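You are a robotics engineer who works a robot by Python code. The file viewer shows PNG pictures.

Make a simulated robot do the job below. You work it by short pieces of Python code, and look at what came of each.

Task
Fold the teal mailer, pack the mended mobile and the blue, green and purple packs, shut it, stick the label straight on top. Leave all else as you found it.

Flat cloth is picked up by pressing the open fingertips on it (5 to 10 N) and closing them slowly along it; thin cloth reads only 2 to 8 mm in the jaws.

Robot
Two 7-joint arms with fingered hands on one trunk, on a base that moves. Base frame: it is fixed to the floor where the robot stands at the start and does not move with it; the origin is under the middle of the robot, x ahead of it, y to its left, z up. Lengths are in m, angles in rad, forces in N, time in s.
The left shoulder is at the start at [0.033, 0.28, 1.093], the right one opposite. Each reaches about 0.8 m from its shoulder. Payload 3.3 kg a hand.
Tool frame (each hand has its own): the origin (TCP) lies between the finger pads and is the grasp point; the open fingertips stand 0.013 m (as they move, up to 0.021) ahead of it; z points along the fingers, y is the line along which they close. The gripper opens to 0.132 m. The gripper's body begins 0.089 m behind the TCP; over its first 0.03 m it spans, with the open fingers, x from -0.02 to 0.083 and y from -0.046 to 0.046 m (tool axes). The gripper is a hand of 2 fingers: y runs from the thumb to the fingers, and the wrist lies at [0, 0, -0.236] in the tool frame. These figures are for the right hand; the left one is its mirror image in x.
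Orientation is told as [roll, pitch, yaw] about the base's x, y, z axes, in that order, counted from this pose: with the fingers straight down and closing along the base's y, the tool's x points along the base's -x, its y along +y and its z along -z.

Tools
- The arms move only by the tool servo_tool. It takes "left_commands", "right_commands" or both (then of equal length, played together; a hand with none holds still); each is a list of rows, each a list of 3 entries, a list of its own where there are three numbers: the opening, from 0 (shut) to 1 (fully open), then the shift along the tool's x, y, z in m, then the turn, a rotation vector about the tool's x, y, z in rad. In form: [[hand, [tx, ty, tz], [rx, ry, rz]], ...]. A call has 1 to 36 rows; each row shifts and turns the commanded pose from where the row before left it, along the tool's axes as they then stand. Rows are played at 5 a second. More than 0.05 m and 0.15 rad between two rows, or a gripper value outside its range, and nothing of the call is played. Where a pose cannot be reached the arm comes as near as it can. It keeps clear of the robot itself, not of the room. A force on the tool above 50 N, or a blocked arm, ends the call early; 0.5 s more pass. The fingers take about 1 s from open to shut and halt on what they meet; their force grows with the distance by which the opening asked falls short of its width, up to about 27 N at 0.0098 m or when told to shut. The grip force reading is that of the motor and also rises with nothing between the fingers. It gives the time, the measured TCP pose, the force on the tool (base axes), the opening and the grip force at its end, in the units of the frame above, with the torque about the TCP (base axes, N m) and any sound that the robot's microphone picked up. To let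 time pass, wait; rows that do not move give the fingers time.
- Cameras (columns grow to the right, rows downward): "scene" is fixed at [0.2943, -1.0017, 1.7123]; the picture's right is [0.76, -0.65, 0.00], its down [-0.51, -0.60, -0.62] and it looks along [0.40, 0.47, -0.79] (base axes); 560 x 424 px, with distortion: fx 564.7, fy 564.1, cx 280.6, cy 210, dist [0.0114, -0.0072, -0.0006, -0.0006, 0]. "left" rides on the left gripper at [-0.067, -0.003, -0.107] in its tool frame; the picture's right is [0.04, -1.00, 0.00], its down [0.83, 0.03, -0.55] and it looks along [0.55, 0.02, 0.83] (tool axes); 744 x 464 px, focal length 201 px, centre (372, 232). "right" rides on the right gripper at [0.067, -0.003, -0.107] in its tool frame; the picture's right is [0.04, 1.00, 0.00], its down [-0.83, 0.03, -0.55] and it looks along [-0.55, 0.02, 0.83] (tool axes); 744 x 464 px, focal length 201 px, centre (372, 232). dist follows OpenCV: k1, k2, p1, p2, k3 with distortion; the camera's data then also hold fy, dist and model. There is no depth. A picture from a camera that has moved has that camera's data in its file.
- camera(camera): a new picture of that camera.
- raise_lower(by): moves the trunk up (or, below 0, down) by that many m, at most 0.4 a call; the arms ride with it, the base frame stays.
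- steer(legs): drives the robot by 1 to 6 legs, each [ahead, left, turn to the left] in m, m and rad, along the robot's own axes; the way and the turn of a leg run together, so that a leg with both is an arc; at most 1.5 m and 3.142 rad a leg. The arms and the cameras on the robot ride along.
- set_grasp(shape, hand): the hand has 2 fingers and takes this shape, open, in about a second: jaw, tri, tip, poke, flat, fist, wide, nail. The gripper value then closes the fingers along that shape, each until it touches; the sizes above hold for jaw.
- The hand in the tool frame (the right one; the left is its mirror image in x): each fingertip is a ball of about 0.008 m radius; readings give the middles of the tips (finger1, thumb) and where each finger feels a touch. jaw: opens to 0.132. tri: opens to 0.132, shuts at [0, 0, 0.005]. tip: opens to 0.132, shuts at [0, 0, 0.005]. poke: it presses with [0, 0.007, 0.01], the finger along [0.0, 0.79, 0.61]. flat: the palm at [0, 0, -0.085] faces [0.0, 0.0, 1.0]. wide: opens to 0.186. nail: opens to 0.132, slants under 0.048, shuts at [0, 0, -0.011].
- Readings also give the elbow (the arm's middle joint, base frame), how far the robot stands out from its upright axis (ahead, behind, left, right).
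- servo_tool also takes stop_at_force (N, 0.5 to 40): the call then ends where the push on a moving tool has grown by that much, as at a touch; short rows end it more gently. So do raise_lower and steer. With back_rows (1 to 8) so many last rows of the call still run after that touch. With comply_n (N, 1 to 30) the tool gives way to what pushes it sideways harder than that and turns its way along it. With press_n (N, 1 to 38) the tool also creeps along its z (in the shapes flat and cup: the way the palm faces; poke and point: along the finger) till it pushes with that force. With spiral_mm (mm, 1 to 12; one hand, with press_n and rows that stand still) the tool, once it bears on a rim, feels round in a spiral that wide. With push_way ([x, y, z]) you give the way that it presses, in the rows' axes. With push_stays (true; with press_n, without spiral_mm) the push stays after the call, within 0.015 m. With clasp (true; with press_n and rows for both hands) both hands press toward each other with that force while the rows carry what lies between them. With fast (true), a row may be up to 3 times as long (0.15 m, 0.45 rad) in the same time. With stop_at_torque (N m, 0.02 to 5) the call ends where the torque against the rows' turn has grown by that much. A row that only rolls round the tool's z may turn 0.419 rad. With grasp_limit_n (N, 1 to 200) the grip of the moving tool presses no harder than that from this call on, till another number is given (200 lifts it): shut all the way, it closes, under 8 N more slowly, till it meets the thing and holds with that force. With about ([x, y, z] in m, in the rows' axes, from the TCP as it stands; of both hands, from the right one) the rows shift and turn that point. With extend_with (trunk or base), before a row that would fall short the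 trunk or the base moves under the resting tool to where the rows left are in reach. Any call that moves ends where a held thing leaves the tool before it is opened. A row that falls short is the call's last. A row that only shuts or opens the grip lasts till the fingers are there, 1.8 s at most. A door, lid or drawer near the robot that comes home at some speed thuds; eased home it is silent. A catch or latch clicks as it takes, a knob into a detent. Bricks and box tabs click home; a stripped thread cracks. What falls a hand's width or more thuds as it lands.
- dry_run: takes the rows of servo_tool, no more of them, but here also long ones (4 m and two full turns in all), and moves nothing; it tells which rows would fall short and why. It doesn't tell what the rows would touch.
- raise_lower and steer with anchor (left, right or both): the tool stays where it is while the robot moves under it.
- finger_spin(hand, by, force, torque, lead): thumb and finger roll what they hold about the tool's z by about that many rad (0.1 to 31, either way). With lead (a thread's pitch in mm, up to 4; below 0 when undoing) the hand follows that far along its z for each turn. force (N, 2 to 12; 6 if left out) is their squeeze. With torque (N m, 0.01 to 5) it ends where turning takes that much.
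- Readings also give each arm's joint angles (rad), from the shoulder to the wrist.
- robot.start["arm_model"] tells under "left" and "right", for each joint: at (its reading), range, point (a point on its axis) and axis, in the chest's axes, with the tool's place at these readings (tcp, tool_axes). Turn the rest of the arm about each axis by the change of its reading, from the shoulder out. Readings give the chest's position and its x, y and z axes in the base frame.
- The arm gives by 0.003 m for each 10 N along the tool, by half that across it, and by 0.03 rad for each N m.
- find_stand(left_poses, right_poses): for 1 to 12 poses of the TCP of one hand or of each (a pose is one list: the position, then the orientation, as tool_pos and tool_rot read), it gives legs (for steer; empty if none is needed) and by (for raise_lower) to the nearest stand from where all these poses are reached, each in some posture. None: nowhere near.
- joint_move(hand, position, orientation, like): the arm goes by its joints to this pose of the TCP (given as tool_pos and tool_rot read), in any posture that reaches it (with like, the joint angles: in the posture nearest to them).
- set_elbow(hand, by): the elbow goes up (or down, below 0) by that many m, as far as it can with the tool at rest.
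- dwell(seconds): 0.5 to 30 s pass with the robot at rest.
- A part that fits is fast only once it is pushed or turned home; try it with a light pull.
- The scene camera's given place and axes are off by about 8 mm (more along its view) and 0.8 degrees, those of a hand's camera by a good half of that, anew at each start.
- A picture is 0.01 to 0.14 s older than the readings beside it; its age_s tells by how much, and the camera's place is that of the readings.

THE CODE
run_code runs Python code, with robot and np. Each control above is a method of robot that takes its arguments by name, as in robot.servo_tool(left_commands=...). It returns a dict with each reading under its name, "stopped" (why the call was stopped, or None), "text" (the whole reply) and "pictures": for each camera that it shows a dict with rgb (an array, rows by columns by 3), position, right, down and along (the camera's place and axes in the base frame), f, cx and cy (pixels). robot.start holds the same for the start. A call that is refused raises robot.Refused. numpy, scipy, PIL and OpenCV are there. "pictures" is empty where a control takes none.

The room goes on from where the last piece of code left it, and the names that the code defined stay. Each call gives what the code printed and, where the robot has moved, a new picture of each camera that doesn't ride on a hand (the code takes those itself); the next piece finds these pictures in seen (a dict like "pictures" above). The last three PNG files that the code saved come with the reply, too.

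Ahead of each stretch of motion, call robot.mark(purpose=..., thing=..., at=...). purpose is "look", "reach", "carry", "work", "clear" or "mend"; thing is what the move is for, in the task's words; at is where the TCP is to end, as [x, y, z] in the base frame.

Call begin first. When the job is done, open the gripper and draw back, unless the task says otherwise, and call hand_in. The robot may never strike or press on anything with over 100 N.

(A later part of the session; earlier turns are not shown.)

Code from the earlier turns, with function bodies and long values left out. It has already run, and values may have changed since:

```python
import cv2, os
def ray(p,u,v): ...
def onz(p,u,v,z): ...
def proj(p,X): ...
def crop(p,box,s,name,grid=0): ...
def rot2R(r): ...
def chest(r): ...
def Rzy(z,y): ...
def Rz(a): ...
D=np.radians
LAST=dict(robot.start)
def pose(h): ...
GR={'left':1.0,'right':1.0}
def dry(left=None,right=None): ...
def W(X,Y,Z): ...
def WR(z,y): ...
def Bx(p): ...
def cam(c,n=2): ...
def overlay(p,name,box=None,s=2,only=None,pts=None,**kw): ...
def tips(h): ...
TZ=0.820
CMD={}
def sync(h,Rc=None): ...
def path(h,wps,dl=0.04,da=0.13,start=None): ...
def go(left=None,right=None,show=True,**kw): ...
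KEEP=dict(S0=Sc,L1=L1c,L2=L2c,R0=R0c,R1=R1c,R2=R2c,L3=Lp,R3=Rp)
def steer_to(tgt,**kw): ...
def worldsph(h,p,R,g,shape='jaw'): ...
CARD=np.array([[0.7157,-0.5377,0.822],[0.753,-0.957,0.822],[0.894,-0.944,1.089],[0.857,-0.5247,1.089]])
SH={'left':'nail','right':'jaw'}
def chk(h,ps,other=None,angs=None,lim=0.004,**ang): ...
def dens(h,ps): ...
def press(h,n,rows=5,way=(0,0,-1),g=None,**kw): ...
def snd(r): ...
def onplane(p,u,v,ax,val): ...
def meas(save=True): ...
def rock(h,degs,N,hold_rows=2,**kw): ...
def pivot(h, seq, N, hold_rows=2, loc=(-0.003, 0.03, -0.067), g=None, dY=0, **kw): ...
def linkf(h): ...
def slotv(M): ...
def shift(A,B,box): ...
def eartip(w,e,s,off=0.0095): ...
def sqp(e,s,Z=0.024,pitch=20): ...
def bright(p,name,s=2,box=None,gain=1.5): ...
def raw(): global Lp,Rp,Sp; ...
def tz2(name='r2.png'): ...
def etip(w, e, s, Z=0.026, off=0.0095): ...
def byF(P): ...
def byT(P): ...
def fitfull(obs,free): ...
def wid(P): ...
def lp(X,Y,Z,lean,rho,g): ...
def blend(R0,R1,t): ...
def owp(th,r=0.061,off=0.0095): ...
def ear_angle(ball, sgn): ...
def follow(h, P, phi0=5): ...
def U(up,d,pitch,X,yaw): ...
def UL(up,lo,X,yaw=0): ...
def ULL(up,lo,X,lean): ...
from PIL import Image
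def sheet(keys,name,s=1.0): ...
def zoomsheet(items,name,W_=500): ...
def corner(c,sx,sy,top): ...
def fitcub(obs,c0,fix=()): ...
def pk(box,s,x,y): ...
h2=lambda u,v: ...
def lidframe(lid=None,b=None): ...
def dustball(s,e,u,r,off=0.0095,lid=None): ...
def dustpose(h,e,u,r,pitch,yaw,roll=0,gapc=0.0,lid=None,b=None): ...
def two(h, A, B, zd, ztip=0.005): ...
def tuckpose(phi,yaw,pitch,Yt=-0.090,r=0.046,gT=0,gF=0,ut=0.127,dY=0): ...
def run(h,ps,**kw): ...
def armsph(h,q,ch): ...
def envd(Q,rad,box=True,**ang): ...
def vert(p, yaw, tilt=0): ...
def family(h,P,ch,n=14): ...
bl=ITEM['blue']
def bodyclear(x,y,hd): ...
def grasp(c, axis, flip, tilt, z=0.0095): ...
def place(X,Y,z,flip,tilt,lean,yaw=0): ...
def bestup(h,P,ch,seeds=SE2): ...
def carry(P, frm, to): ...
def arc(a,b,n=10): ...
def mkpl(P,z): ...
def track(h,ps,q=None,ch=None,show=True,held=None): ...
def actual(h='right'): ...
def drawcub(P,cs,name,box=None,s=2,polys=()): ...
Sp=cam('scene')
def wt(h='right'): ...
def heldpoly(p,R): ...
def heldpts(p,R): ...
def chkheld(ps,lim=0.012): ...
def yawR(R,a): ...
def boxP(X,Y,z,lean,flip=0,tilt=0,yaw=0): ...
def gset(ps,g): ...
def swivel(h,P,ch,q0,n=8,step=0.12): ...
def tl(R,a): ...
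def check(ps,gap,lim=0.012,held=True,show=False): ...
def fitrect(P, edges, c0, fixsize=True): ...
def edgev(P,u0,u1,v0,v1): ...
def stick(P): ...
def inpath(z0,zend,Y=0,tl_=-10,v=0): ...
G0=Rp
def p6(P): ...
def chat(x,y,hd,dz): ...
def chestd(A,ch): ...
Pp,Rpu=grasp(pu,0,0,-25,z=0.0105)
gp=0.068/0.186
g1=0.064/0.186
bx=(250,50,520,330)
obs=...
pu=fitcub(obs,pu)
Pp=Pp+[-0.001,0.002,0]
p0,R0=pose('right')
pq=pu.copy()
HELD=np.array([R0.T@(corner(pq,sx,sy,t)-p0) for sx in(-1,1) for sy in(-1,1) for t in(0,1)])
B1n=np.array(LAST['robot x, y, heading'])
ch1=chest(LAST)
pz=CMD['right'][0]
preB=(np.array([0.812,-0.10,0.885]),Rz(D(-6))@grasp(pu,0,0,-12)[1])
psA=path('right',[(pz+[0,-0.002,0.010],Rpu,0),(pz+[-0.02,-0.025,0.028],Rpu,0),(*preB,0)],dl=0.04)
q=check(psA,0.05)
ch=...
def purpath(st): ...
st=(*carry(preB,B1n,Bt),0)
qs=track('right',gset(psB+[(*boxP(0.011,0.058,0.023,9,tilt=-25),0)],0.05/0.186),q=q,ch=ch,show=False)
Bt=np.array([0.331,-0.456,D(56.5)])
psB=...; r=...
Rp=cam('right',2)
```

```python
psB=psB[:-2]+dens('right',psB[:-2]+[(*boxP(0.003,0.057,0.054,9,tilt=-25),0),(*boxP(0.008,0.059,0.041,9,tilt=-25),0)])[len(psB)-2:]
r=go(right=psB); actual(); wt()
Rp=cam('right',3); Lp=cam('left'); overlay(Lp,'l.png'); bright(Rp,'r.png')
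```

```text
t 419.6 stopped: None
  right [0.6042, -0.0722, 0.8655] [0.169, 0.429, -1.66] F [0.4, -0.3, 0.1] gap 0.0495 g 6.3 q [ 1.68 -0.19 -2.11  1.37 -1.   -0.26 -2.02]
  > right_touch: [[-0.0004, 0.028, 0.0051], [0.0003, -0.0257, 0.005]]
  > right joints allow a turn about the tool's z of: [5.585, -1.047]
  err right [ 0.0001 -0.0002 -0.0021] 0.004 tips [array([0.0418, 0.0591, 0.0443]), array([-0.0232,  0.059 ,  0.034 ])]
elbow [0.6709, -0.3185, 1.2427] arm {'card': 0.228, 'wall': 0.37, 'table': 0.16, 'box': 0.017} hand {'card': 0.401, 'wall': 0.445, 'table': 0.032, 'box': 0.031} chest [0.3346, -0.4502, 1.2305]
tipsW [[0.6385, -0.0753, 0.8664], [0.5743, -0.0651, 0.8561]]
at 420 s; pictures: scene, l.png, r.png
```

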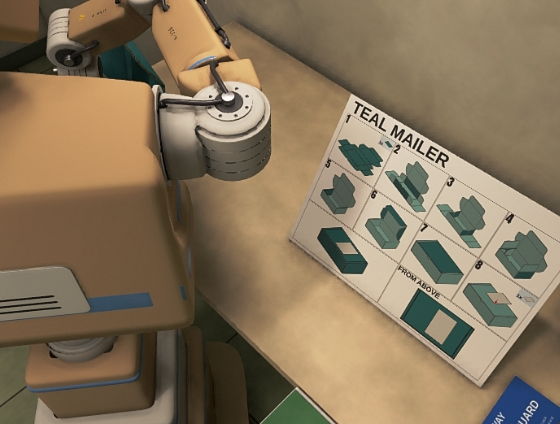

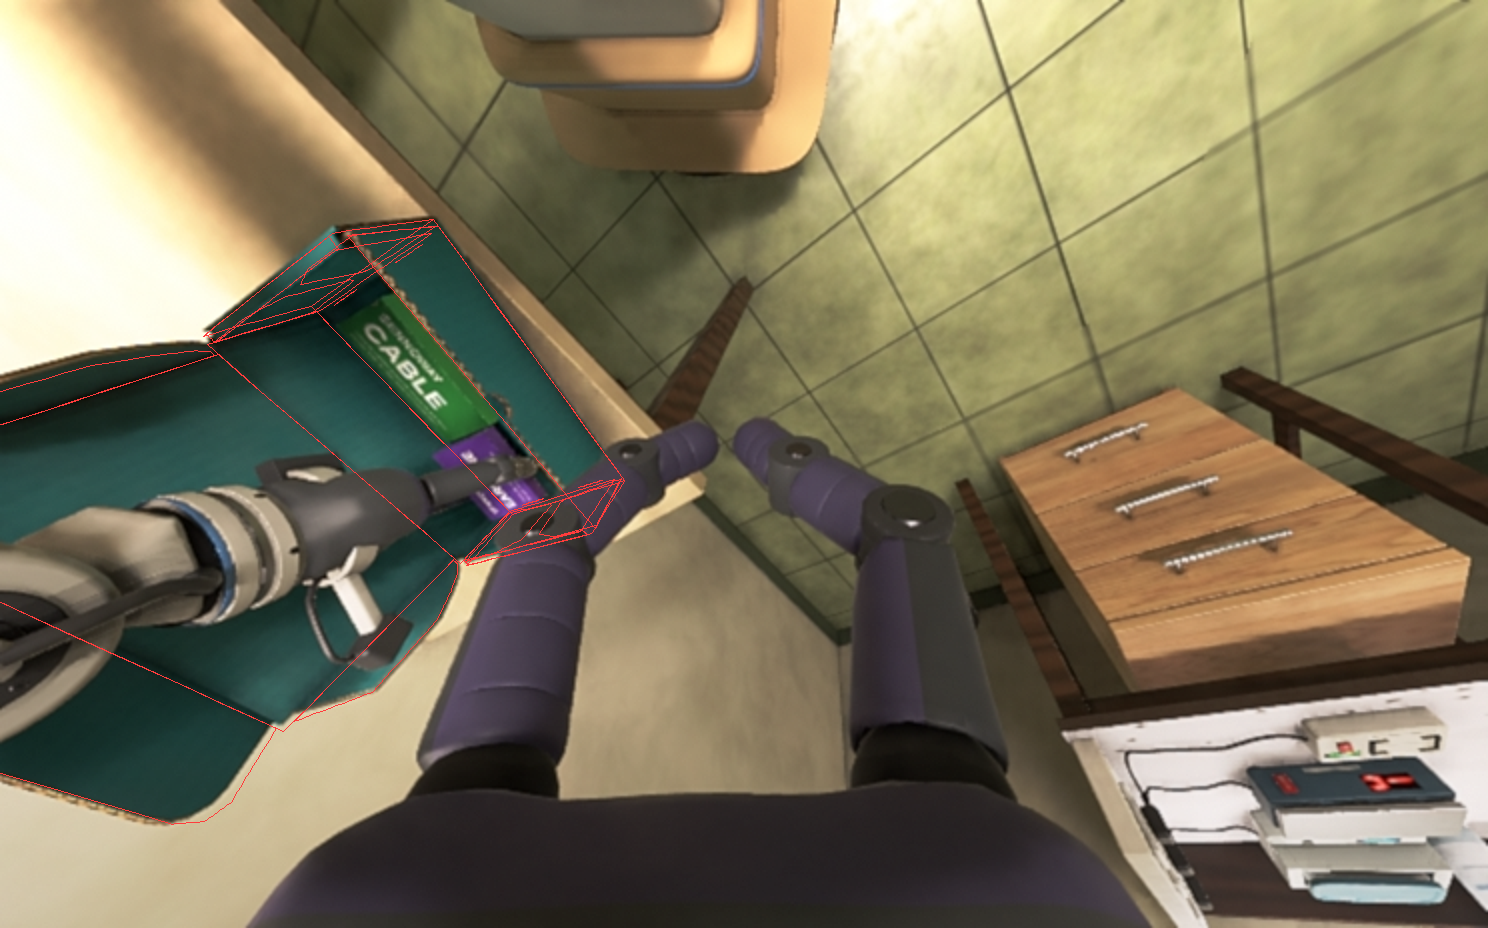

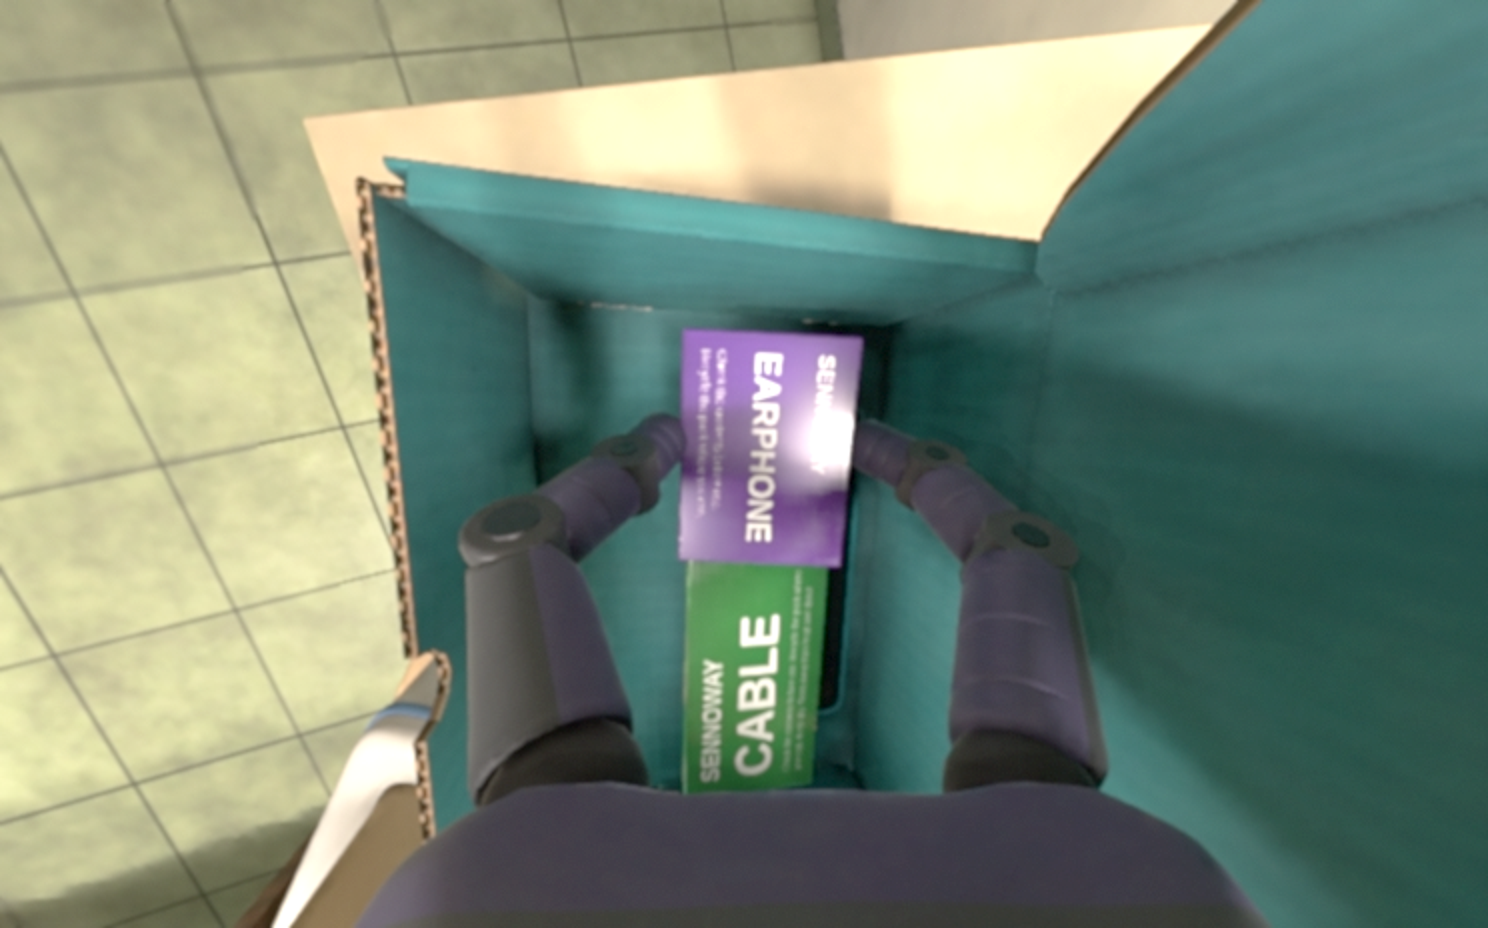

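```python
p,R=pose('right'); top=p+HELD[[1,3,5,7]]@R.T; n=np.cross(top[1]-top[0],top[2]-top[0]); n/=np.linalg.norm(n)
def onplane(P,u,v,o,n): a,d=ray(P,u,v); return a+d*((o-a)@n)/(d@n)
print('purple',[Bx(onplane(Rp,u/2-.5,v/2-.5,top[0],n)).round(4).tolist() for u,v in [(683,330),(864,337),(841,568),(679,560)]])
print('wall foot',[Bx(onz(Rp,u/2-.5,v/2-.5,0.8231)).round(4).tolist() for u,v in [(535,298),(620,306),(820,321),(900,325)]])
print('wall top',[Bx(onz(Rp,u/2-.5,v/2-.5,0.8221+0.072)).round(4).tolist() for u,v in [(408,203),(1035,272),(410,165)]])
# the E's far edge lies 0.0335 from the green pack's end (from the grasp picture)
e0=[Bx(onz(G0,*pk((250,50),4,x,y),TZ+0.0145)) for x,y in [(553,535),(560,310)]]; dE=np.linalg.norm(e0[0]-e0[1]); print(dE)
print('green end',Bx(onz(Rp,760/2-.5,615/2-.5,0.8221+0.0245)).round(4)+[0,dE,0])
```

```text
purple [[-0.0149, 0.093, 0.0378], [0.0407, 0.0928, 0.0465], [0.0386, 0.0168, 0.0466], [-0.0157, 0.0185, 0.0381]]
wall foot [[-0.0679, 0.1069, 0.001], [-0.0378, 0.1062, 0.001], [0.0425, 0.1058, 0.001], [0.079, 0.1065, 0.001]]
wall top [[-0.0691, 0.1082, 0.072], [0.0745, 0.1074, 0.072], [-0.0681, 0.1151, 0.072]]
0.02894190769097041
green end [0.0162 0.0175 0.0245]
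at 420 s; pictures: none, as the robot has not moved
```

```python
robot.mark(purpose='carry',thing='purple pack',at=[0.608,-0.069,0.85])
r=go(right=path('right',[(*boxP(0.009,0.0622,0.038,9,tilt=-25),0,1),(*boxP(0.011,0.0622,0.018,9,tilt=-25),0,5)]),stop_at_force=1.5); wt()
zt=np.mean([t[2] for t in tips('right')]); print(zt)
if zt<0.028:
    robot.mark(purpose='clear',thing='purple pack',at=[0.555,-0.335,0.93])
    r=go(right=path('right',[(None,None,g1,1),(None,None,g1,1)])); wt()
Rp=cam('right',3); bright(Rp,'r.png')
```

```text
t 421.5 stopped: stopped in row 6 (right hand): the force on the tool changed by as much as was asked; the commanded pose now lies on the row's line, as far along as the tool got
  right [0.6092, -0.07, 0.8502] [0.169, 0.43, -1.66] F [-0.6, -0.2, 0.6] gap 0.0499 g 5.9 q [ 1.6  -0.18 -2.09  1.3  -0.99 -0.31 -2.1 ]
  > right_touch: [[-0.0007, 0.0294, 0.0056], [-0.0001, -0.0258, 0.0047]]
  > right joints allow a turn about the tool's z of: [6.283, -1.047]
  > stopped in row 6 (right hand): the force on the tool changed by as much as was asked; the commanded pose now lies on the row's line, as far along as the tool got
  err right [ 0.0017 -0.0007  0.0056] 0.004 tips [array([0.0464, 0.0621, 0.029 ]), array([-0.0186,  0.0619,  0.0187])]
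tipsW [[0.6435, -0.0731, 0.8511], [0.5793, -0.0629, 0.8408]]
0.023850000000000003
t 423.0 stopped: None
  right [0.6092, -0.07, 0.8504] [0.169, 0.429, -1.66] F [0.9, 0.0, -0.3] gap 0.0642 g 0.1 q [ 1.6  -0.18 -2.09  1.3  -0.99 -0.31 -2.1 ]
  > left_mean force: [0.09, -0.17, 0.23]
  > right_mean force: [0.1, 0.04, -0.13]
  > right joints allow a turn about the tool's z of: [6.283, -1.047]
  err right [ 0.0019 -0.001   0.0002] 0.004 tips [array([0.0523, 0.0623, 0.0302]), array([-0.0275,  0.0619,  0.0171])]
tipsW [[0.6494, -0.0738, 0.8523], [0.5705, -0.0615, 0.8392]]
at 423 s; pictures: scene, r.png
```

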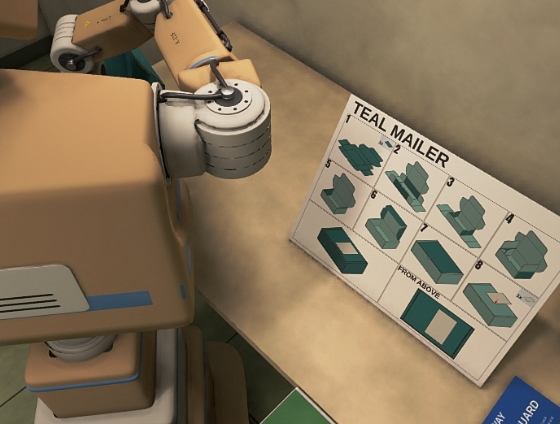

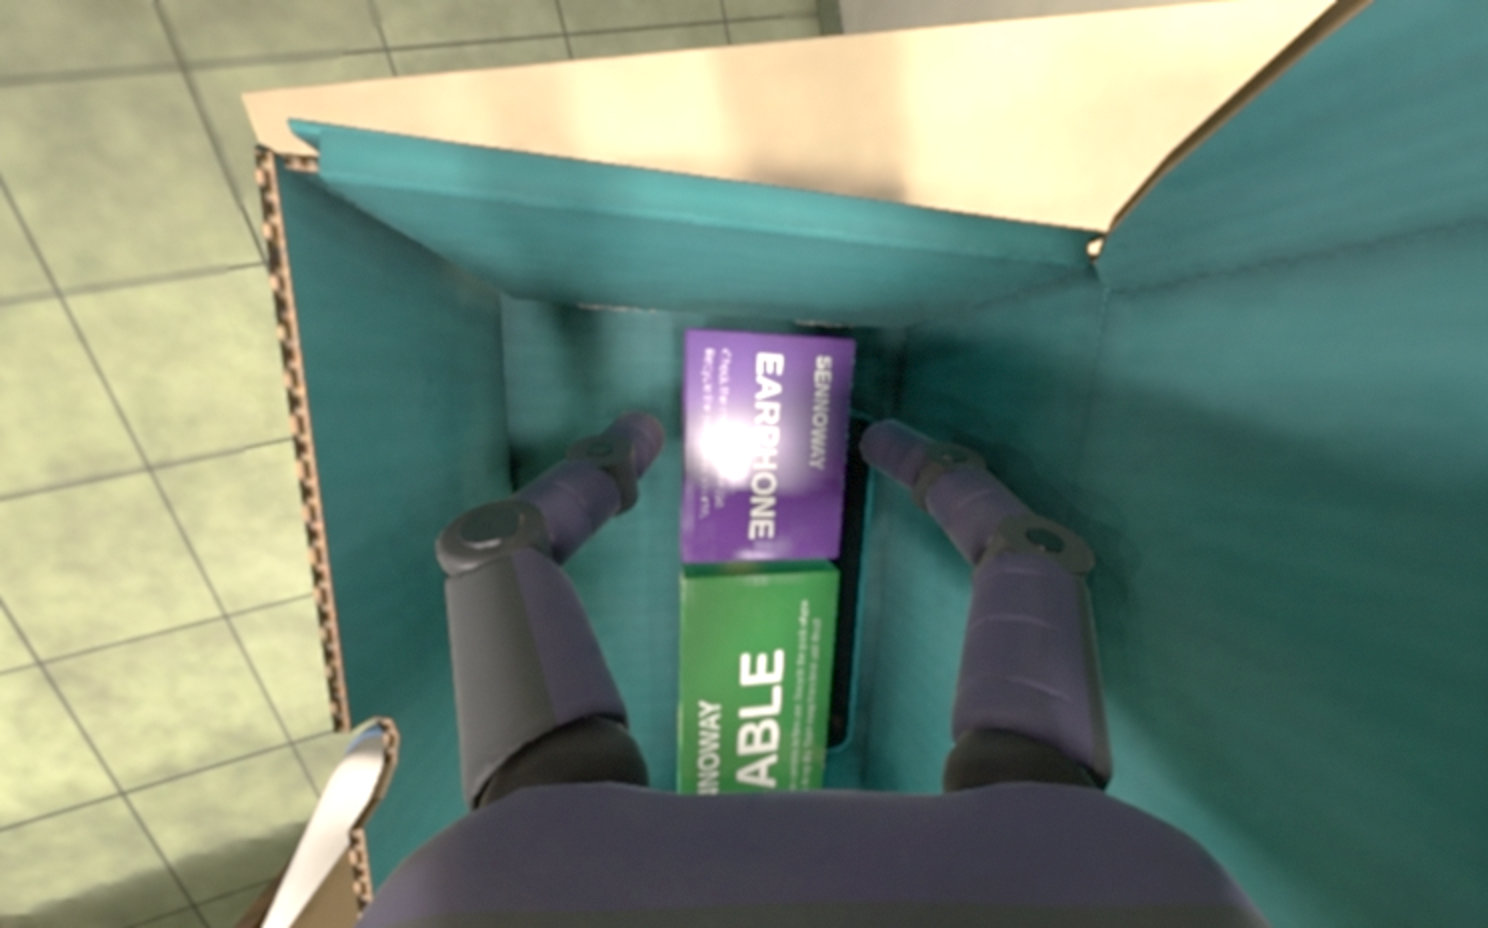

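```python
R7=KEEP['R7']
print([onz(R7,u/2,v/2,0).round(3).tolist() for u,v in [(1174,680),(1318,600)]])
BN=np.array(LAST['robot x, y, heading']); chN=chest(LAST); B2n=BN
Pb,Rb=grasp(bl,1,0,0,z=0.009); print(Pb,Rb[:,0])
seeds=[np.array([1.6,0.8,-2.0,1.0,-1.0,0.0,0.3]),np.array([1.2,0.6,-1.5,1.0,-1.0,0.0,0.3])]
for S in [(0.27,-0.50,5),(0.25,-0.50,0),(0.28,-0.49,10),(0.29,-0.48,15),(0.27,-0.48,0)]:
    S=np.array([S[0],S[1],D(S[2])]); b=bestup('right',(Pb,Rb),chat(*S,0),seeds)
    print(S,np.min([bodyclear(*x) for x in arc(BN,S,10)],0),None if b is None else (np.round(b[1],2),{k:round(float(v),3) for k,v in b[2].items()}))
for S in [(0.19,-0.13,-0.1),(0.19,-0.10,-0.05),(0.2,-0.08,0),(0.17,-0.12,-0.2)]:
    S=np.array(S); ch=chat(*S,0); print(S,np.min([bodyclear(*x) for x in arc(np.array([0.27,-0.5,D(5)]),S,10)],0))
    for nm,P in [('blue',boxP(0.004,0,0.04,8,flip=1)),('blue5',boxP(0.004,0,0.04,8,flip=1,tilt=5)),('tuck0',(W(0.07,-0.04,0.27),WR([0,0.25,-0.97],[0,0.97,0.25]))),('tuck1',(W(-0.072,-0.04,0.092),WR([0.1,0.25,-0.96],[0,0.97,0.25])))]:
        b=bestup('right',P,ch,[np.array([1.6,0.0,-2.0,1.0,-1.0,0.0,0.3]),np.array([1.6,0.0,-2.0,1.0,-1.0,0.0,1.5])]); 
        if b is None: print('   ',nm,None); continue
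        A,_=armsph('right',b[1],ch); d=chestd(A,ch); print('   ',nm,np.round(b[1],2),round(float(b[2]['box']),3),np.round([d[3:9].min(),d[9:].min()],3))
```

```text
[[-1.078, -0.938, 0.0], [-1.022, -1.433, 0.0]]
[ 0.7399 -1.0325  0.834 ] [-0.9897 -0.1431  0.    ]
[ 0.27   -0.5     0.0873] [0.049 0.052 0.031 0.111] (array([ 1.5 ,  0.77, -2.2 ,  0.59, -1.08,  0.51, -0.07]), {'card': 0.079, 'wall': 0.355, 'table': 0.143, 'box': 0.584})
[ 0.25 -0.5   0.  ] [0.045 0.052 0.031 0.11 ] None
[ 0.28   -0.49    0.1745] [0.052 0.052 0.031 0.115] (array([ 1.55,  1.05, -2.12,  0.88, -1.08,  0.35, -0.05]), {'card': 0.079, 'wall': 0.355, 'table': 0.143, 'box': 0.555})
[ 0.29   -0.48    0.2618] [0.052 0.052 0.031 0.119] (array([ 1.58,  1.29, -2.11,  1.04, -1.08,  0.27, -0.05]), {'card': 0.079, 'wall': 0.355, 'table': 0.143, 'box': 0.525})
[ 0.27 -0.48  0.  ] [0.052 0.052 0.031 0.119] None
[ 0.19 -0.13 -0.1 ] [0.034 0.148 0.142 0.141]
    blue None
    blue5 [ 1.65 -0.32 -2.03  1.16 -1.06  0.1   0.02] 0.031 [0.01  0.116]
    tuck0 [ 2.06 -0.18 -1.91  0.82 -1.32  0.75  1.16] 0.128 [0.023 0.093]
    tuck1 [ 1.67  0.04 -1.77  1.86 -1.14 -0.16  1.88] 0.094 [0.053 0.107]
[ 0.19 -0.1  -0.05] [0.037 0.148 0.142 0.141]
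    blue [ 1.67 -0.25 -2.03  1.25 -1.14  0.09  0.07] 0.031 [0.019 0.124]
    blue5 [ 1.67 -0.15 -2.01  1.37 -1.07  0.02  0.08] 0.031 [0.032 0.136]
    tuck0 [ 2.05  0.04 -1.83  1.07 -1.33  0.62  1.23] 0.128 [0.052 0.125]
    tuck1 [ 1.68  0.18 -1.79  2.01 -1.14 -0.19  1.92] 0.094 [0.066 0.107]
[ 0.2  -0.08  0.  ] [0.033 0.148 0.142 0.141]
    blue [ 1.68 -0.11 -2.01  1.46 -1.16  0.    0.17] 0.031 [0.037 0.14 ]
    blue5 [ 1.68 -0.01 -1.99  1.57 -1.08 -0.06  0.17] 0.031 [0.049 0.153]
    tuck0 [ 2.05  0.23 -1.76  1.32 -1.34  0.53  1.33] 0.129 [0.07  0.158]
    tuck1 [ 1.68  0.29 -1.8   2.16 -1.16 -0.24  2.  ] 0.094 [0.076 0.094]
[ 0.17 -0.12 -0.2 ] [0.04  0.148 0.142 0.141]
    blue None
    blue5 None
    tuck0 [ 2.11 -0.37 -2.43  0.7  -0.65  1.19  1.55] 0.128 [0.001 0.071]
    tuck1 [ 1.67 -0.03 -1.79  1.68 -1.09 -0.07  1.69] 0.094 [0.046 0.127]
at 423 s; pictures: none, as the robot has not moved
```

```python
Rt=rot2R([-0.003,0.264,1.266]); pt=np.array([0.3605,-0.5184,0.9685]); p,R=pose('right'); T=Rt@R.T
Pc=dict(Rp); Pc['position']=pt+T@(Rp['position']-p)
for k in ('right','down','along'): Pc[k]=T@Rp[k]
print([onz(Pc,u/2,v/2,0).round(3).tolist() for u,v in [(657,238),(978,100),(730,527)]])
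Sb=np.array([0.285,-0.485,D(12)]); SC=np.array([0.195,-0.09,-0.02])
gb=0.102/0.186
wp=[boxP(0.004,0.058,0.052,9,tilt=-25),boxP(-0.012,0.04,0.074,9,tilt=-24),boxP(-0.026,0.005,0.090,9,tilt=-21),boxP(-0.038,-0.038,0.098,8,tilt=-17),boxP(-0.044,-0.082,0.10,7,tilt=-12),boxP(-0.045,-0.125,0.10,6,tilt=-8),boxP(-0.034,-0.170,0.10,4,tilt=-5,yaw=-4),boxP(0.01,-0.22,0.098,0,yaw=-18,tilt=-2)]
Rv=boxP(0,0,0,0)[1]; pre=(np.array([0.705,-0.385,0.90]),yawR(Rv,-80))
wp+=[((0.63,-0.375,0.91),yawR(Rv,-48)),pre]
psO=path('right',[(p,R,g1 if i<8 else gb) for i,(p,R) in enumerate(wp)],dl=0.047,da=0.145); print(len(psO))
q=check(psO,None,held=False); print(np.round(q,2))
pl0,Rl=CMD['left']; tgtL=np.r_[BN[:2],0]+Rz(BN[2])@np.array([0.25,0.40,0.99]); RlN=Rz(BN[2])@Rzy(np.array([0.05,0.12,-0.99]),Rz(-BN[2])@Rl[:,1])
pl=path('left',[(np.r_[BN[:2],0]+Rz(BN[2])@np.array([0.31,0.32,1.0]),blend(Rl,RlN,0.55),0.03,7),(tgtL,RlN,0.03,7)]); dry(right=psO,left=pl)
ql=track('left',pl,show=False)[-1]
for a_,b_,rr in ((BN,Sb,True),(Sb,SC,False)):
  for b in arc(a_,b_,6):
    ch=carry(chN,BN,b); o=[]
    for h,qq,P,gp_ in (('right',q,pre,0.102),('left',ql,(tgtL,RlN),0.004)):
        if h=='right' and not rr: continue
        A,pts=armsph(h,qq,ch); Q,rad,N=worldsph(h,*carry(P,BN,b),gp_/0.132,'jaw'); d=envd(np.r_[A[:,:3],Q],np.r_[A[:,3],rad]); o.append({k:round(float(d[k]),3) for k in ('card','box')})
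    print(np.round(b,3),bodyclear(*b),o)
```

```text
[[0.488, -0.801, 0.0], [-0.282, -0.871, 0.0], [0.534, -0.011, 0.0]]
17
  arm 0 [ 0.6   -0.072  0.879] box 0.02 e0.000 [ 1.66 -0.18 -2.04  1.35 -1.05 -0.29 -2.06]
  arm 1 [ 0.581 -0.087  0.901] box 0.04 e0.000 [ 1.71 -0.19 -1.98  1.44 -1.15 -0.28 -1.96]
   right 2 f:Ttip11
[ 1.65  0.79 -1.81  2.37 -1.4  -0.11 -0.62]
DRY 17 every row is in reach
left fingertips at the last pose, as now bent (base frame): [[0.147, -0.029, 0.985], [0.129, -0.019, 0.987]]
right fingertips at the last pose, as now bent (base frame): [[0.705, -0.425, 0.894], [0.704, -0.344, 0.894]]
[ 0.331 -0.456  0.977] [0.052 0.052 0.031 0.127] [{'card': 0.065, 'box': 0.08}, {'card': 0.71, 'box': 0.35}]
[ 0.325 -0.463  0.849] [0.075 0.058 0.037 0.12 ] [{'card': 0.053, 'box': 0.133}, {'card': 0.701, 'box': 0.308}]
[ 0.318 -0.47   0.721] [0.091 0.066 0.046 0.117] [{'card': 0.028, 'box': 0.187}, {'card': 0.686, 'box': 0.267}]
[ 0.311 -0.475  0.593] [0.1   0.077 0.059 0.118] [{'card': 0.042, 'box': 0.239}, {'card': 0.654, 'box': 0.225}]
[ 0.303 -0.479  0.465] [0.101 0.09  0.074 0.122] [{'card': 0.048, 'box': 0.29}, {'card': 0.619, 'box': 0.183}]
[ 0.294 -0.483  0.337] [0.095 0.105 0.092 0.13 ] [{'card': 0.07, 'box': 0.339}, {'card': 0.581, 'box': 0.142}]
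[ 0.285 -0.485  0.209] [0.082 0.123 0.113 0.141] [{'card': 0.098, 'box': 0.387}, {'card': 0.541, 'box': 0.106}]
[ 0.285 -0.485  0.209] [0.082 0.123 0.113 0.141] [{'card': 0.541, 'box': 0.106}]
[ 0.264 -0.421  0.171] [0.143 0.141 0.133 0.212] [{'card': 0.591, 'box': 0.115}]
[ 0.245 -0.356  0.133] [0.104 0.158 0.151 0.283] [{'card': 0.642, 'box': 0.134}]
[ 0.229 -0.29   0.095] [0.068 0.172 0.166 0.354] [{'card': 0.693, 'box': 0.165}]
[ 0.215 -0.224  0.056] [0.045 0.18  0.174 0.417] [{'card': 0.744, 'box': 0.203}]
[ 0.204 -0.157  0.018] [0.04  0.183 0.176 0.48 ] [{'card': 0.795, 'box': 0.244}]
[ 0.195 -0.09  -0.02 ] [0.044 0.184 0.175 0.544] [{'card': 0.844, 'box': 0.291}]
at 423 s; pictures: scene
```

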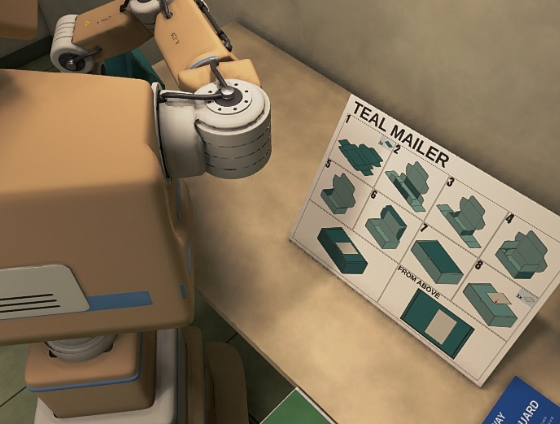

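```python
pre=(np.array([0.675,-0.378,0.90]),yawR(Rv,-80)); wp=wp[:8]+[((0.615,-0.37,0.912),yawR(Rv,-48)),pre]
psO=path('right',[(p,R,g1 if i<8 else gb) for i,(p,R) in enumerate(wp)],dl=0.047,da=0.145); q=check(psO,None,held=False)
tgtL=np.r_[BN[:2],0]+Rz(BN[2])@np.array([0.28,0.345,1.0]); pl=path('left',[(tgtL,RlN,0.03,10)])
rd=dry(right=psO,left=pl); ql=track('left',pl,show=False)[-1]; mn=1
for a_,b_,rr in ((BN,Sb,True),(Sb,SC,False)):
  for b in arc(a_,b_,12):
    ch=carry(chN,BN,b)
    for h,qq,P,gp_ in (('right',q,pre,0.102),('left',ql,(tgtL,RlN),0.004)):
        if h=='right' and not rr: continue
        A,pts=armsph(h,qq,ch); Q,rad,N=worldsph(h,*carry(P,BN,b),gp_/0.132,'jaw'); d=envd(np.r_[A[:,:3],Q],np.r_[A[:,3],rad]); mn=min(mn,d['card'],d['box'])
print(mn)
if mn>0.04 and 'every row' in rd['text']:
    robot.mark(purpose='reach',thing='blue pack',at=[round(float(v),3) for v in Pb])
    r=go(right=psO,left=pl); actual()
    if not r['stopped']:
        r=steer_to(Sb); actual()
    raw()
```

```text
arm 0 [ 0.6   -0.072  0.879] box 0.02 e0.000 [ 1.66 -0.18 -2.04  1.35 -1.05 -0.29 -2.06]
  arm 1 [ 0.581 -0.087  0.901] box 0.04 e0.000 [ 1.71 -0.19 -1.98  1.44 -1.15 -0.28 -1.96]
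   right 2 f:Ttip11
DRY 17 every row is in reach
left fingertips at the last pose, as now bent (base frame): [[0.209, -0.035, 0.995], [0.191, -0.025, 0.997]]
right fingertips at the last pose, as now bent (base frame): [[0.675, -0.418, 0.894], [0.674, -0.337, 0.894]]
0.05377621825041773
t 427.4 stopped: None
  left [0.2016, -0.0303, 1.0008] [-0.113, 0.062, -2.096] F [0.1, -0.1, -0.6] gap 0.0036 g 0.0 q [ 2.34  0.87 -2.2   2.45 -1.32  0.21  1.52]
  right [0.6743, -0.3785, 0.8997] [-0.003, -0.006, -3.128] F [1.0, 0.0, -0.4] gap 0.1008 g 0.1 q [ 1.83  0.61 -2.05  2.41 -1.19 -0.12 -0.45]
  > left joints allow a turn about the tool's z of: [4.538, -1.396]
  > right joints allow a turn about the tool's z of: [3.316, -2.443]
  err left [0.0002 0.0008 0.0008] 0.008 tips [array([-0.3882,  0.0308,  0.173 ]), array([-0.4082,  0.0386,  0.1755])]
  err right [-0.0007 -0.0005 -0.0003] 0.007 tips [array([ 0.1356, -0.2924,  0.0732]), array([ 0.1151, -0.1767,  0.0727])]
elbow [0.8351, -0.4669, 1.2847] arm {'card': 0.115, 'wall': 0.222, 'table': 0.211, 'box': 0.09} hand {'card': 0.112, 'wall': 0.349, 'table': 0.067, 'box': 0.062} chest [0.3355, -0.4516, 1.2351]
t 429.9 stopped: None
  left [0.4855, -0.0879, 1.0004] [-0.113, 0.063, -2.856] F [-0.3, -0.4, -0.2] gap 0.0036 g 0.1 q [ 2.34  0.87 -2.2   2.45 -1.32  0.21  1.52]
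  right [0.589, -0.6666, 0.8993] [-0.004, -0.006, 2.394] F [0.1, -0.4, 0.4] gap 0.1008 g 0.1 q [ 1.83  0.61 -2.05  2.41 -1.19 -0.12 -0.45]
[0.2853, -0.4885, 0.22] [0.2918, -0.4861, 1.2361]
elbow [0.6452, -0.8447, 1.2852] arm {'card': 0.195, 'wall': 0.448, 'table': 0.212, 'box': 0.374} hand {'card': 0.109, 'wall': 0.479, 'table': 0.066, 'box': 0.361} chest [0.2918, -0.4861, 1.2361]
at 430 s; pictures: scene, l.png, r.png, s.png
```

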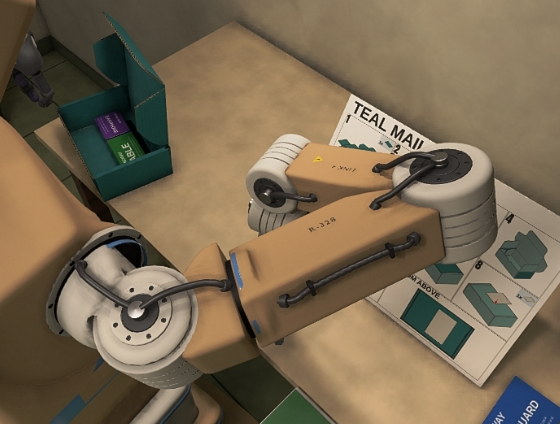

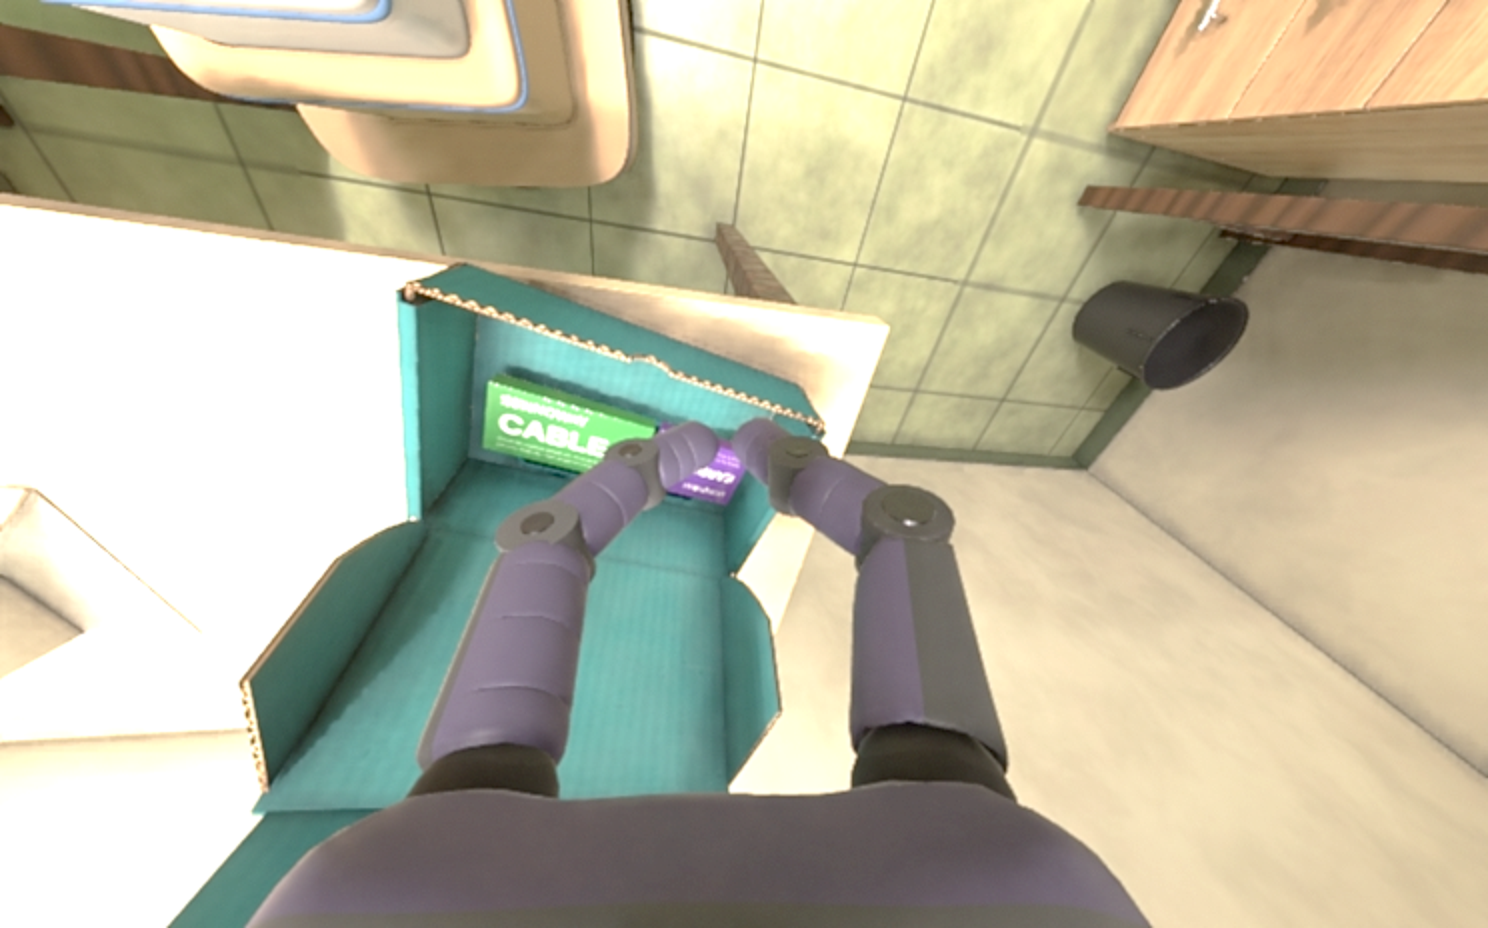

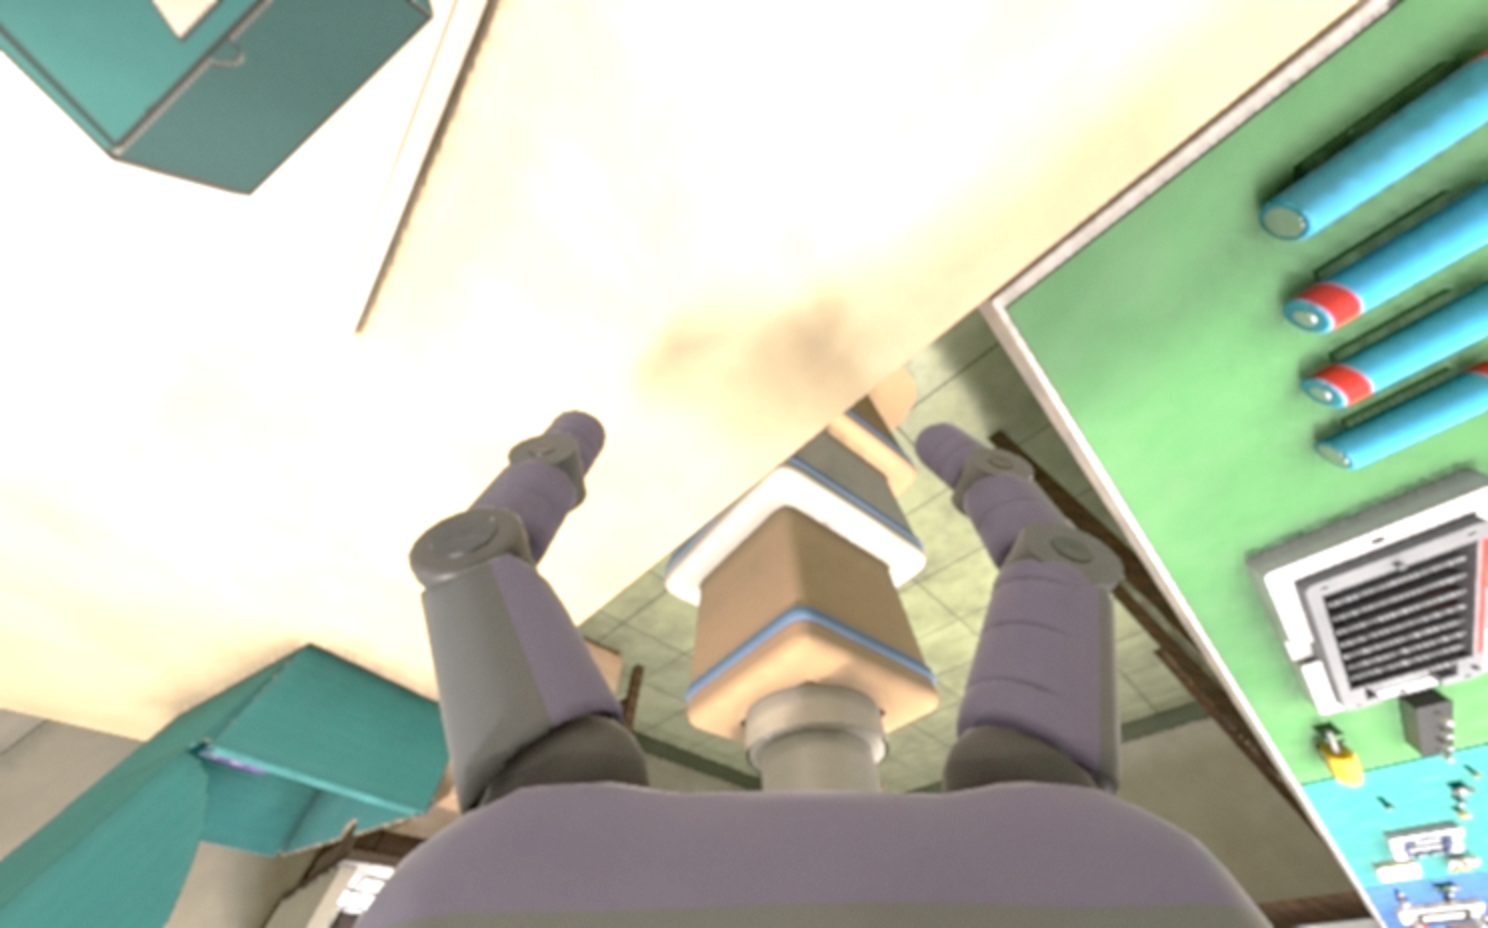

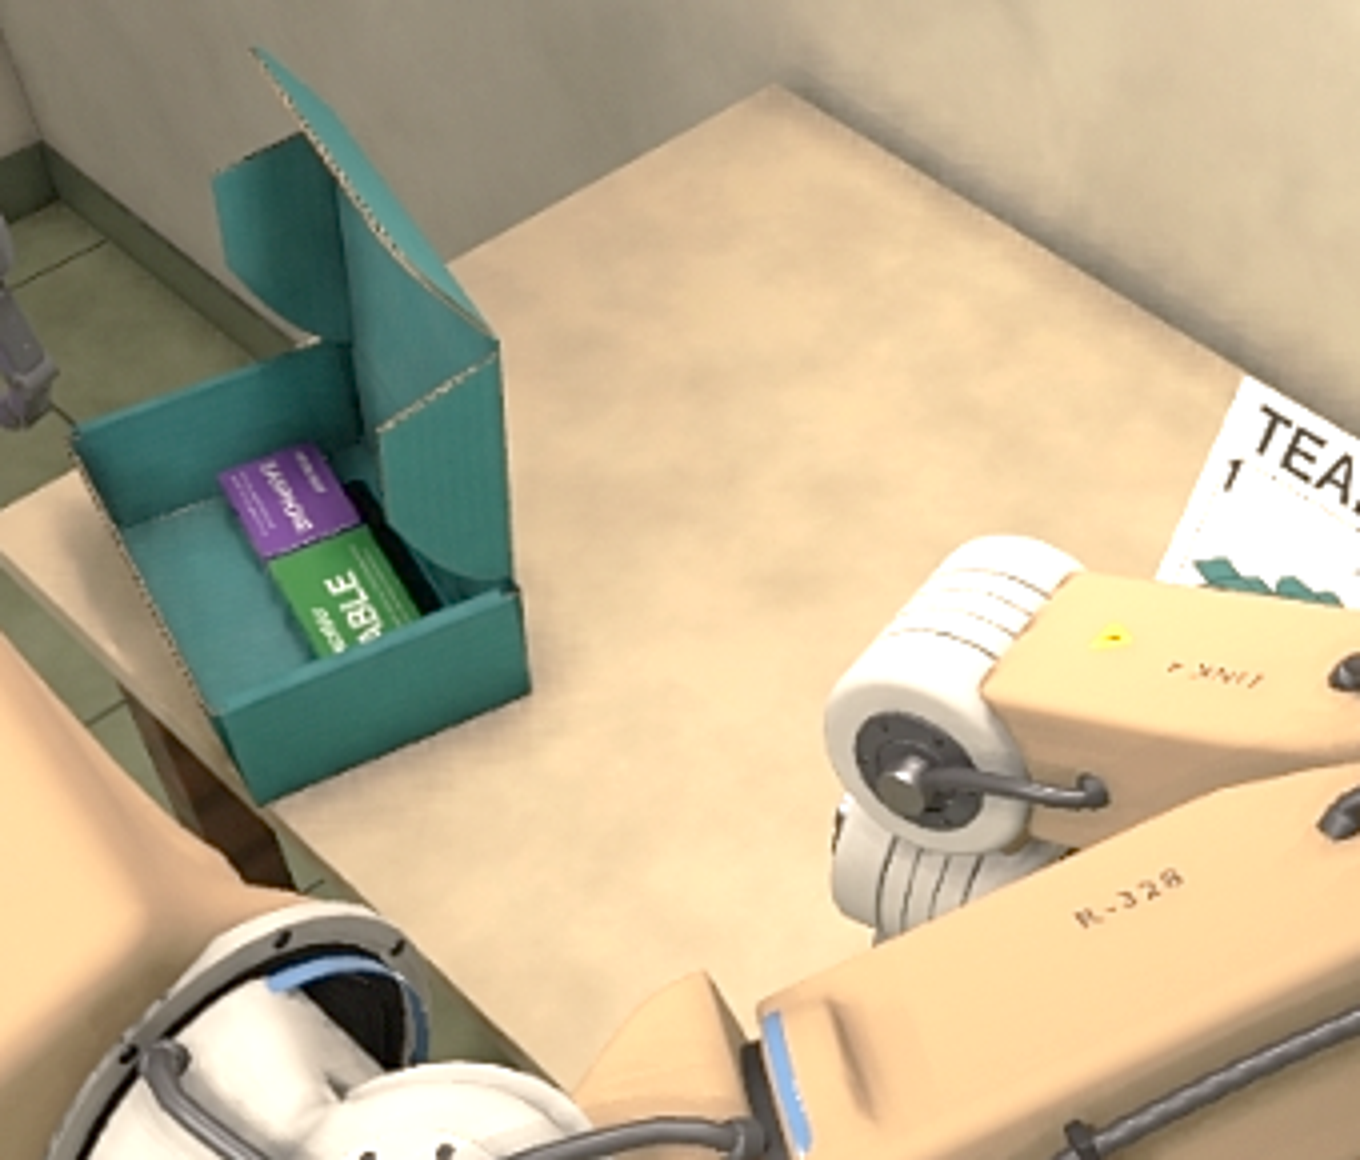

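```python
KEEP['L8']=Lp; KEEP['S8']=Sp
p0,R0=CMD['right']; a0=np.degrees(np.arctan2(R0[1,0],R0[0,0])); a1=np.degrees(np.arctan2(Rb[1,0],Rb[0,0])); print(a0,a1)
wp=[((0.615,-0.77,0.90),yawR(Rb,(a0-a1)*0.58)),((0.655,-0.88,0.90),yawR(Rb,(a0-a1)*0.14))]
ps=path('right',[(p,R,gb) for p,R in wp],dl=0.045,da=0.145)
ps2=path('right',[((0.69,-0.985,0.895),Rb,gb),(Pb+[-0.012,0,0.03],Rb,gb)],start=ps[-1]); print(len(ps),len(ps2))
check(ps+ps2+[(Pb,Rb,gb)],None,held=False); rd=dry(right=ps+ps2+[(Pb,Rb,gb)])
if 'every row' in rd['text']:
    r=go(right=ps); actual(); Rp=cam('right',4); KEEP['R16']=Rp; drawcub(Rp,[bl],'r.png',polys=[CARD])
```

```text
-42.83390384568091 -171.7749503578682
14 5
  hand 19 {'card': 0.02, 'wall': 0.375, 'table': 0.001, 'box': 0.712}
   right 19 table:Ftip1 card:Ftip20
DRY 20 every row is in reach
right fingertips at the last pose, as now bent (base frame): [[0.731, -0.974, 0.83], [0.748, -1.091, 0.83]]
t 433.7 stopped: None
  right [0.6542, -0.8806, 0.9013] [0.005, 0.002, 0.463] F [0.3, 0.4, 0.9] gap 0.1008 g 0.1 q [ 1.95  1.38 -2.11  2.06 -1.37 -0.03  0.41]
  > right joints allow a turn about the tool's z of: [2.443, -3.316]
  err right [-0.0008 -0.0006  0.0013] 0.007 tips [array([ 0.1513, -0.6856,  0.0753]), array([ 0.22  , -0.7809,  0.0738])]
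elbow [0.5079, -1.013, 1.2506] arm {'card': 0.156, 'wall': 0.434, 'table': 0.214, 'box': 0.544} hand {'card': 0.088, 'wall': 0.448, 'table': 0.068, 'box': 0.564} chest [0.2918, -0.487, 1.2359]
at 434 s; pictures: scene, r.png
```

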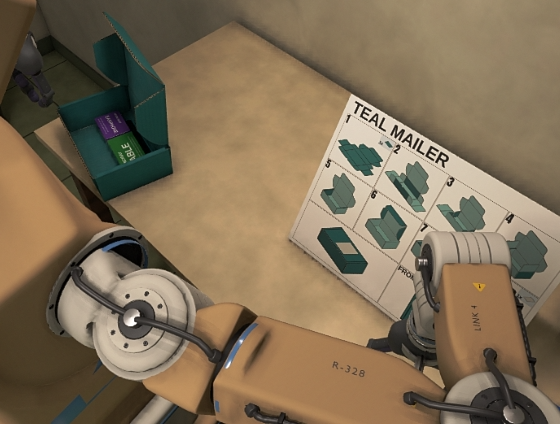

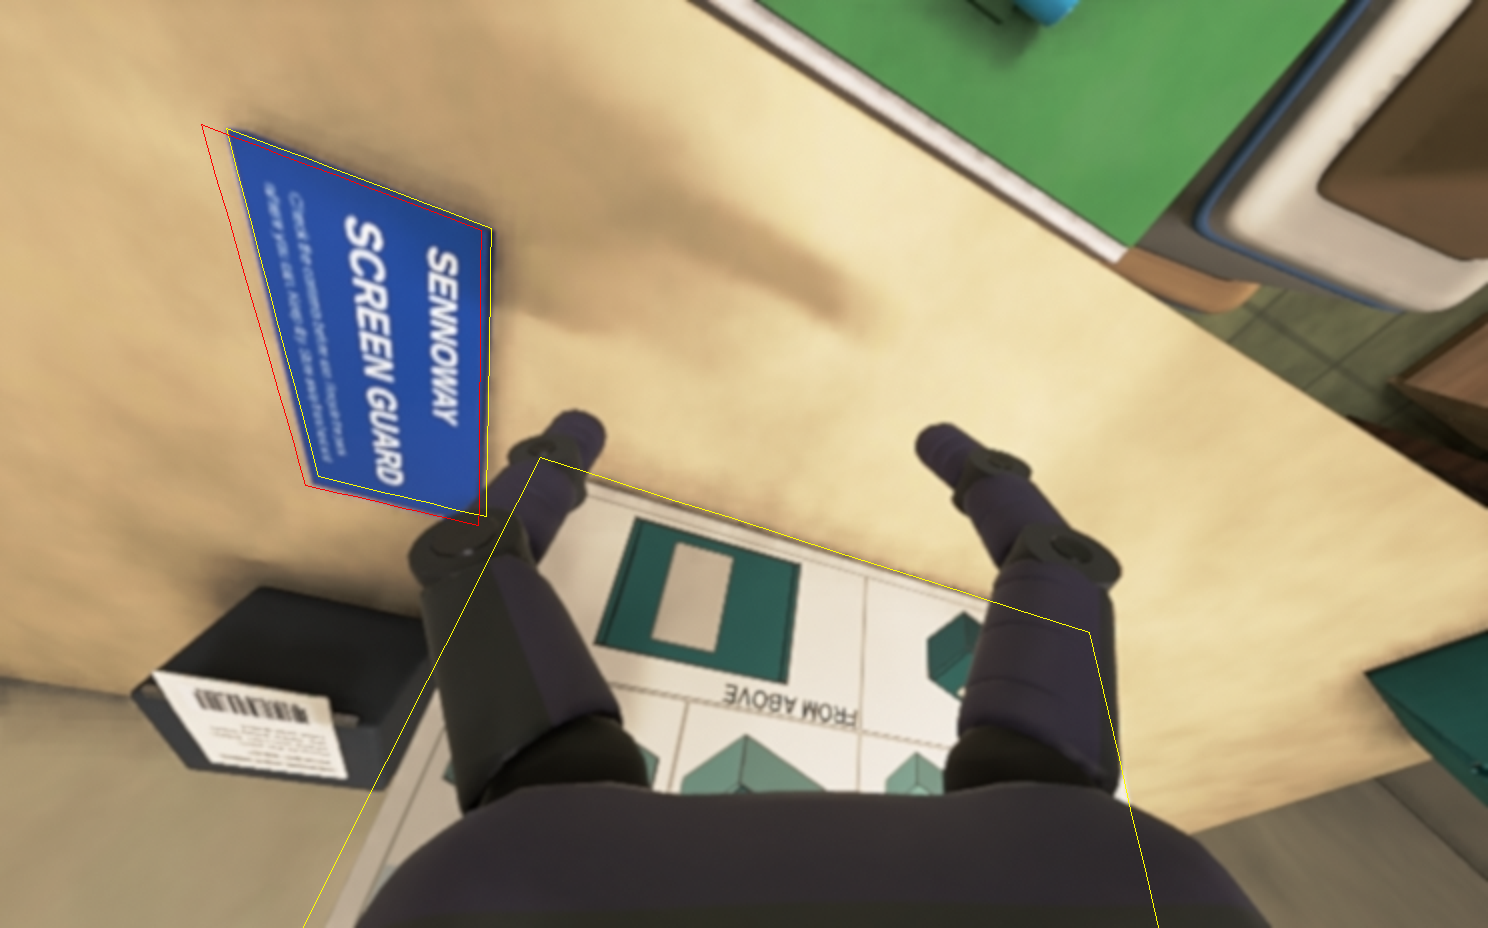

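```python
R16=Rp
crop(R16,(100,50,270,275),6,'a.png',10); crop(R16,(55,280,225,410),8,'b.png',10)
# card seen square on
def rectify(P,O,U,V,ur,vr,ppm,name):
    us=np.arange(ur[0],ur[1],1/ppm); vs=np.arange(vr[1],vr[0],-1/ppm); Uu,Vv=np.meshgrid(us,vs)
    Wd=O+Uu.reshape(-1,1)*U+Vv.reshape(-1,1)*V; uv=proj(P,Wd).reshape(Uu.shape+(2,)).astype(np.float32)
    im=Image.fromarray(cv2.remap(np.array(P['rgb']).astype(np.uint8),uv[...,0],uv[...,1],cv2.INTER_CUBIC))
    if name: im.save(name)
    return im
U=CARD[1]-CARD[0]; U/=np.linalg.norm(U); V=CARD[3]-CARD[0]; V/=np.linalg.norm(V)
a=rectify(R16,CARD[0],U,V,(0.2,0.43),(-0.01,0.13),4000,None); b=rectify(KEEP['S0'],CARD[0],U,V,(0.2,0.43),(-0.01,0.21),4000,None)
S=Image.new('RGB',(a.width*2,b.height)); S.paste(a,(0,b.height-a.height)); S.paste(b,(a.width,0)); S.save('c.png')
```

```text
at 434 s; pictures: a.png, b.png, c.png
```

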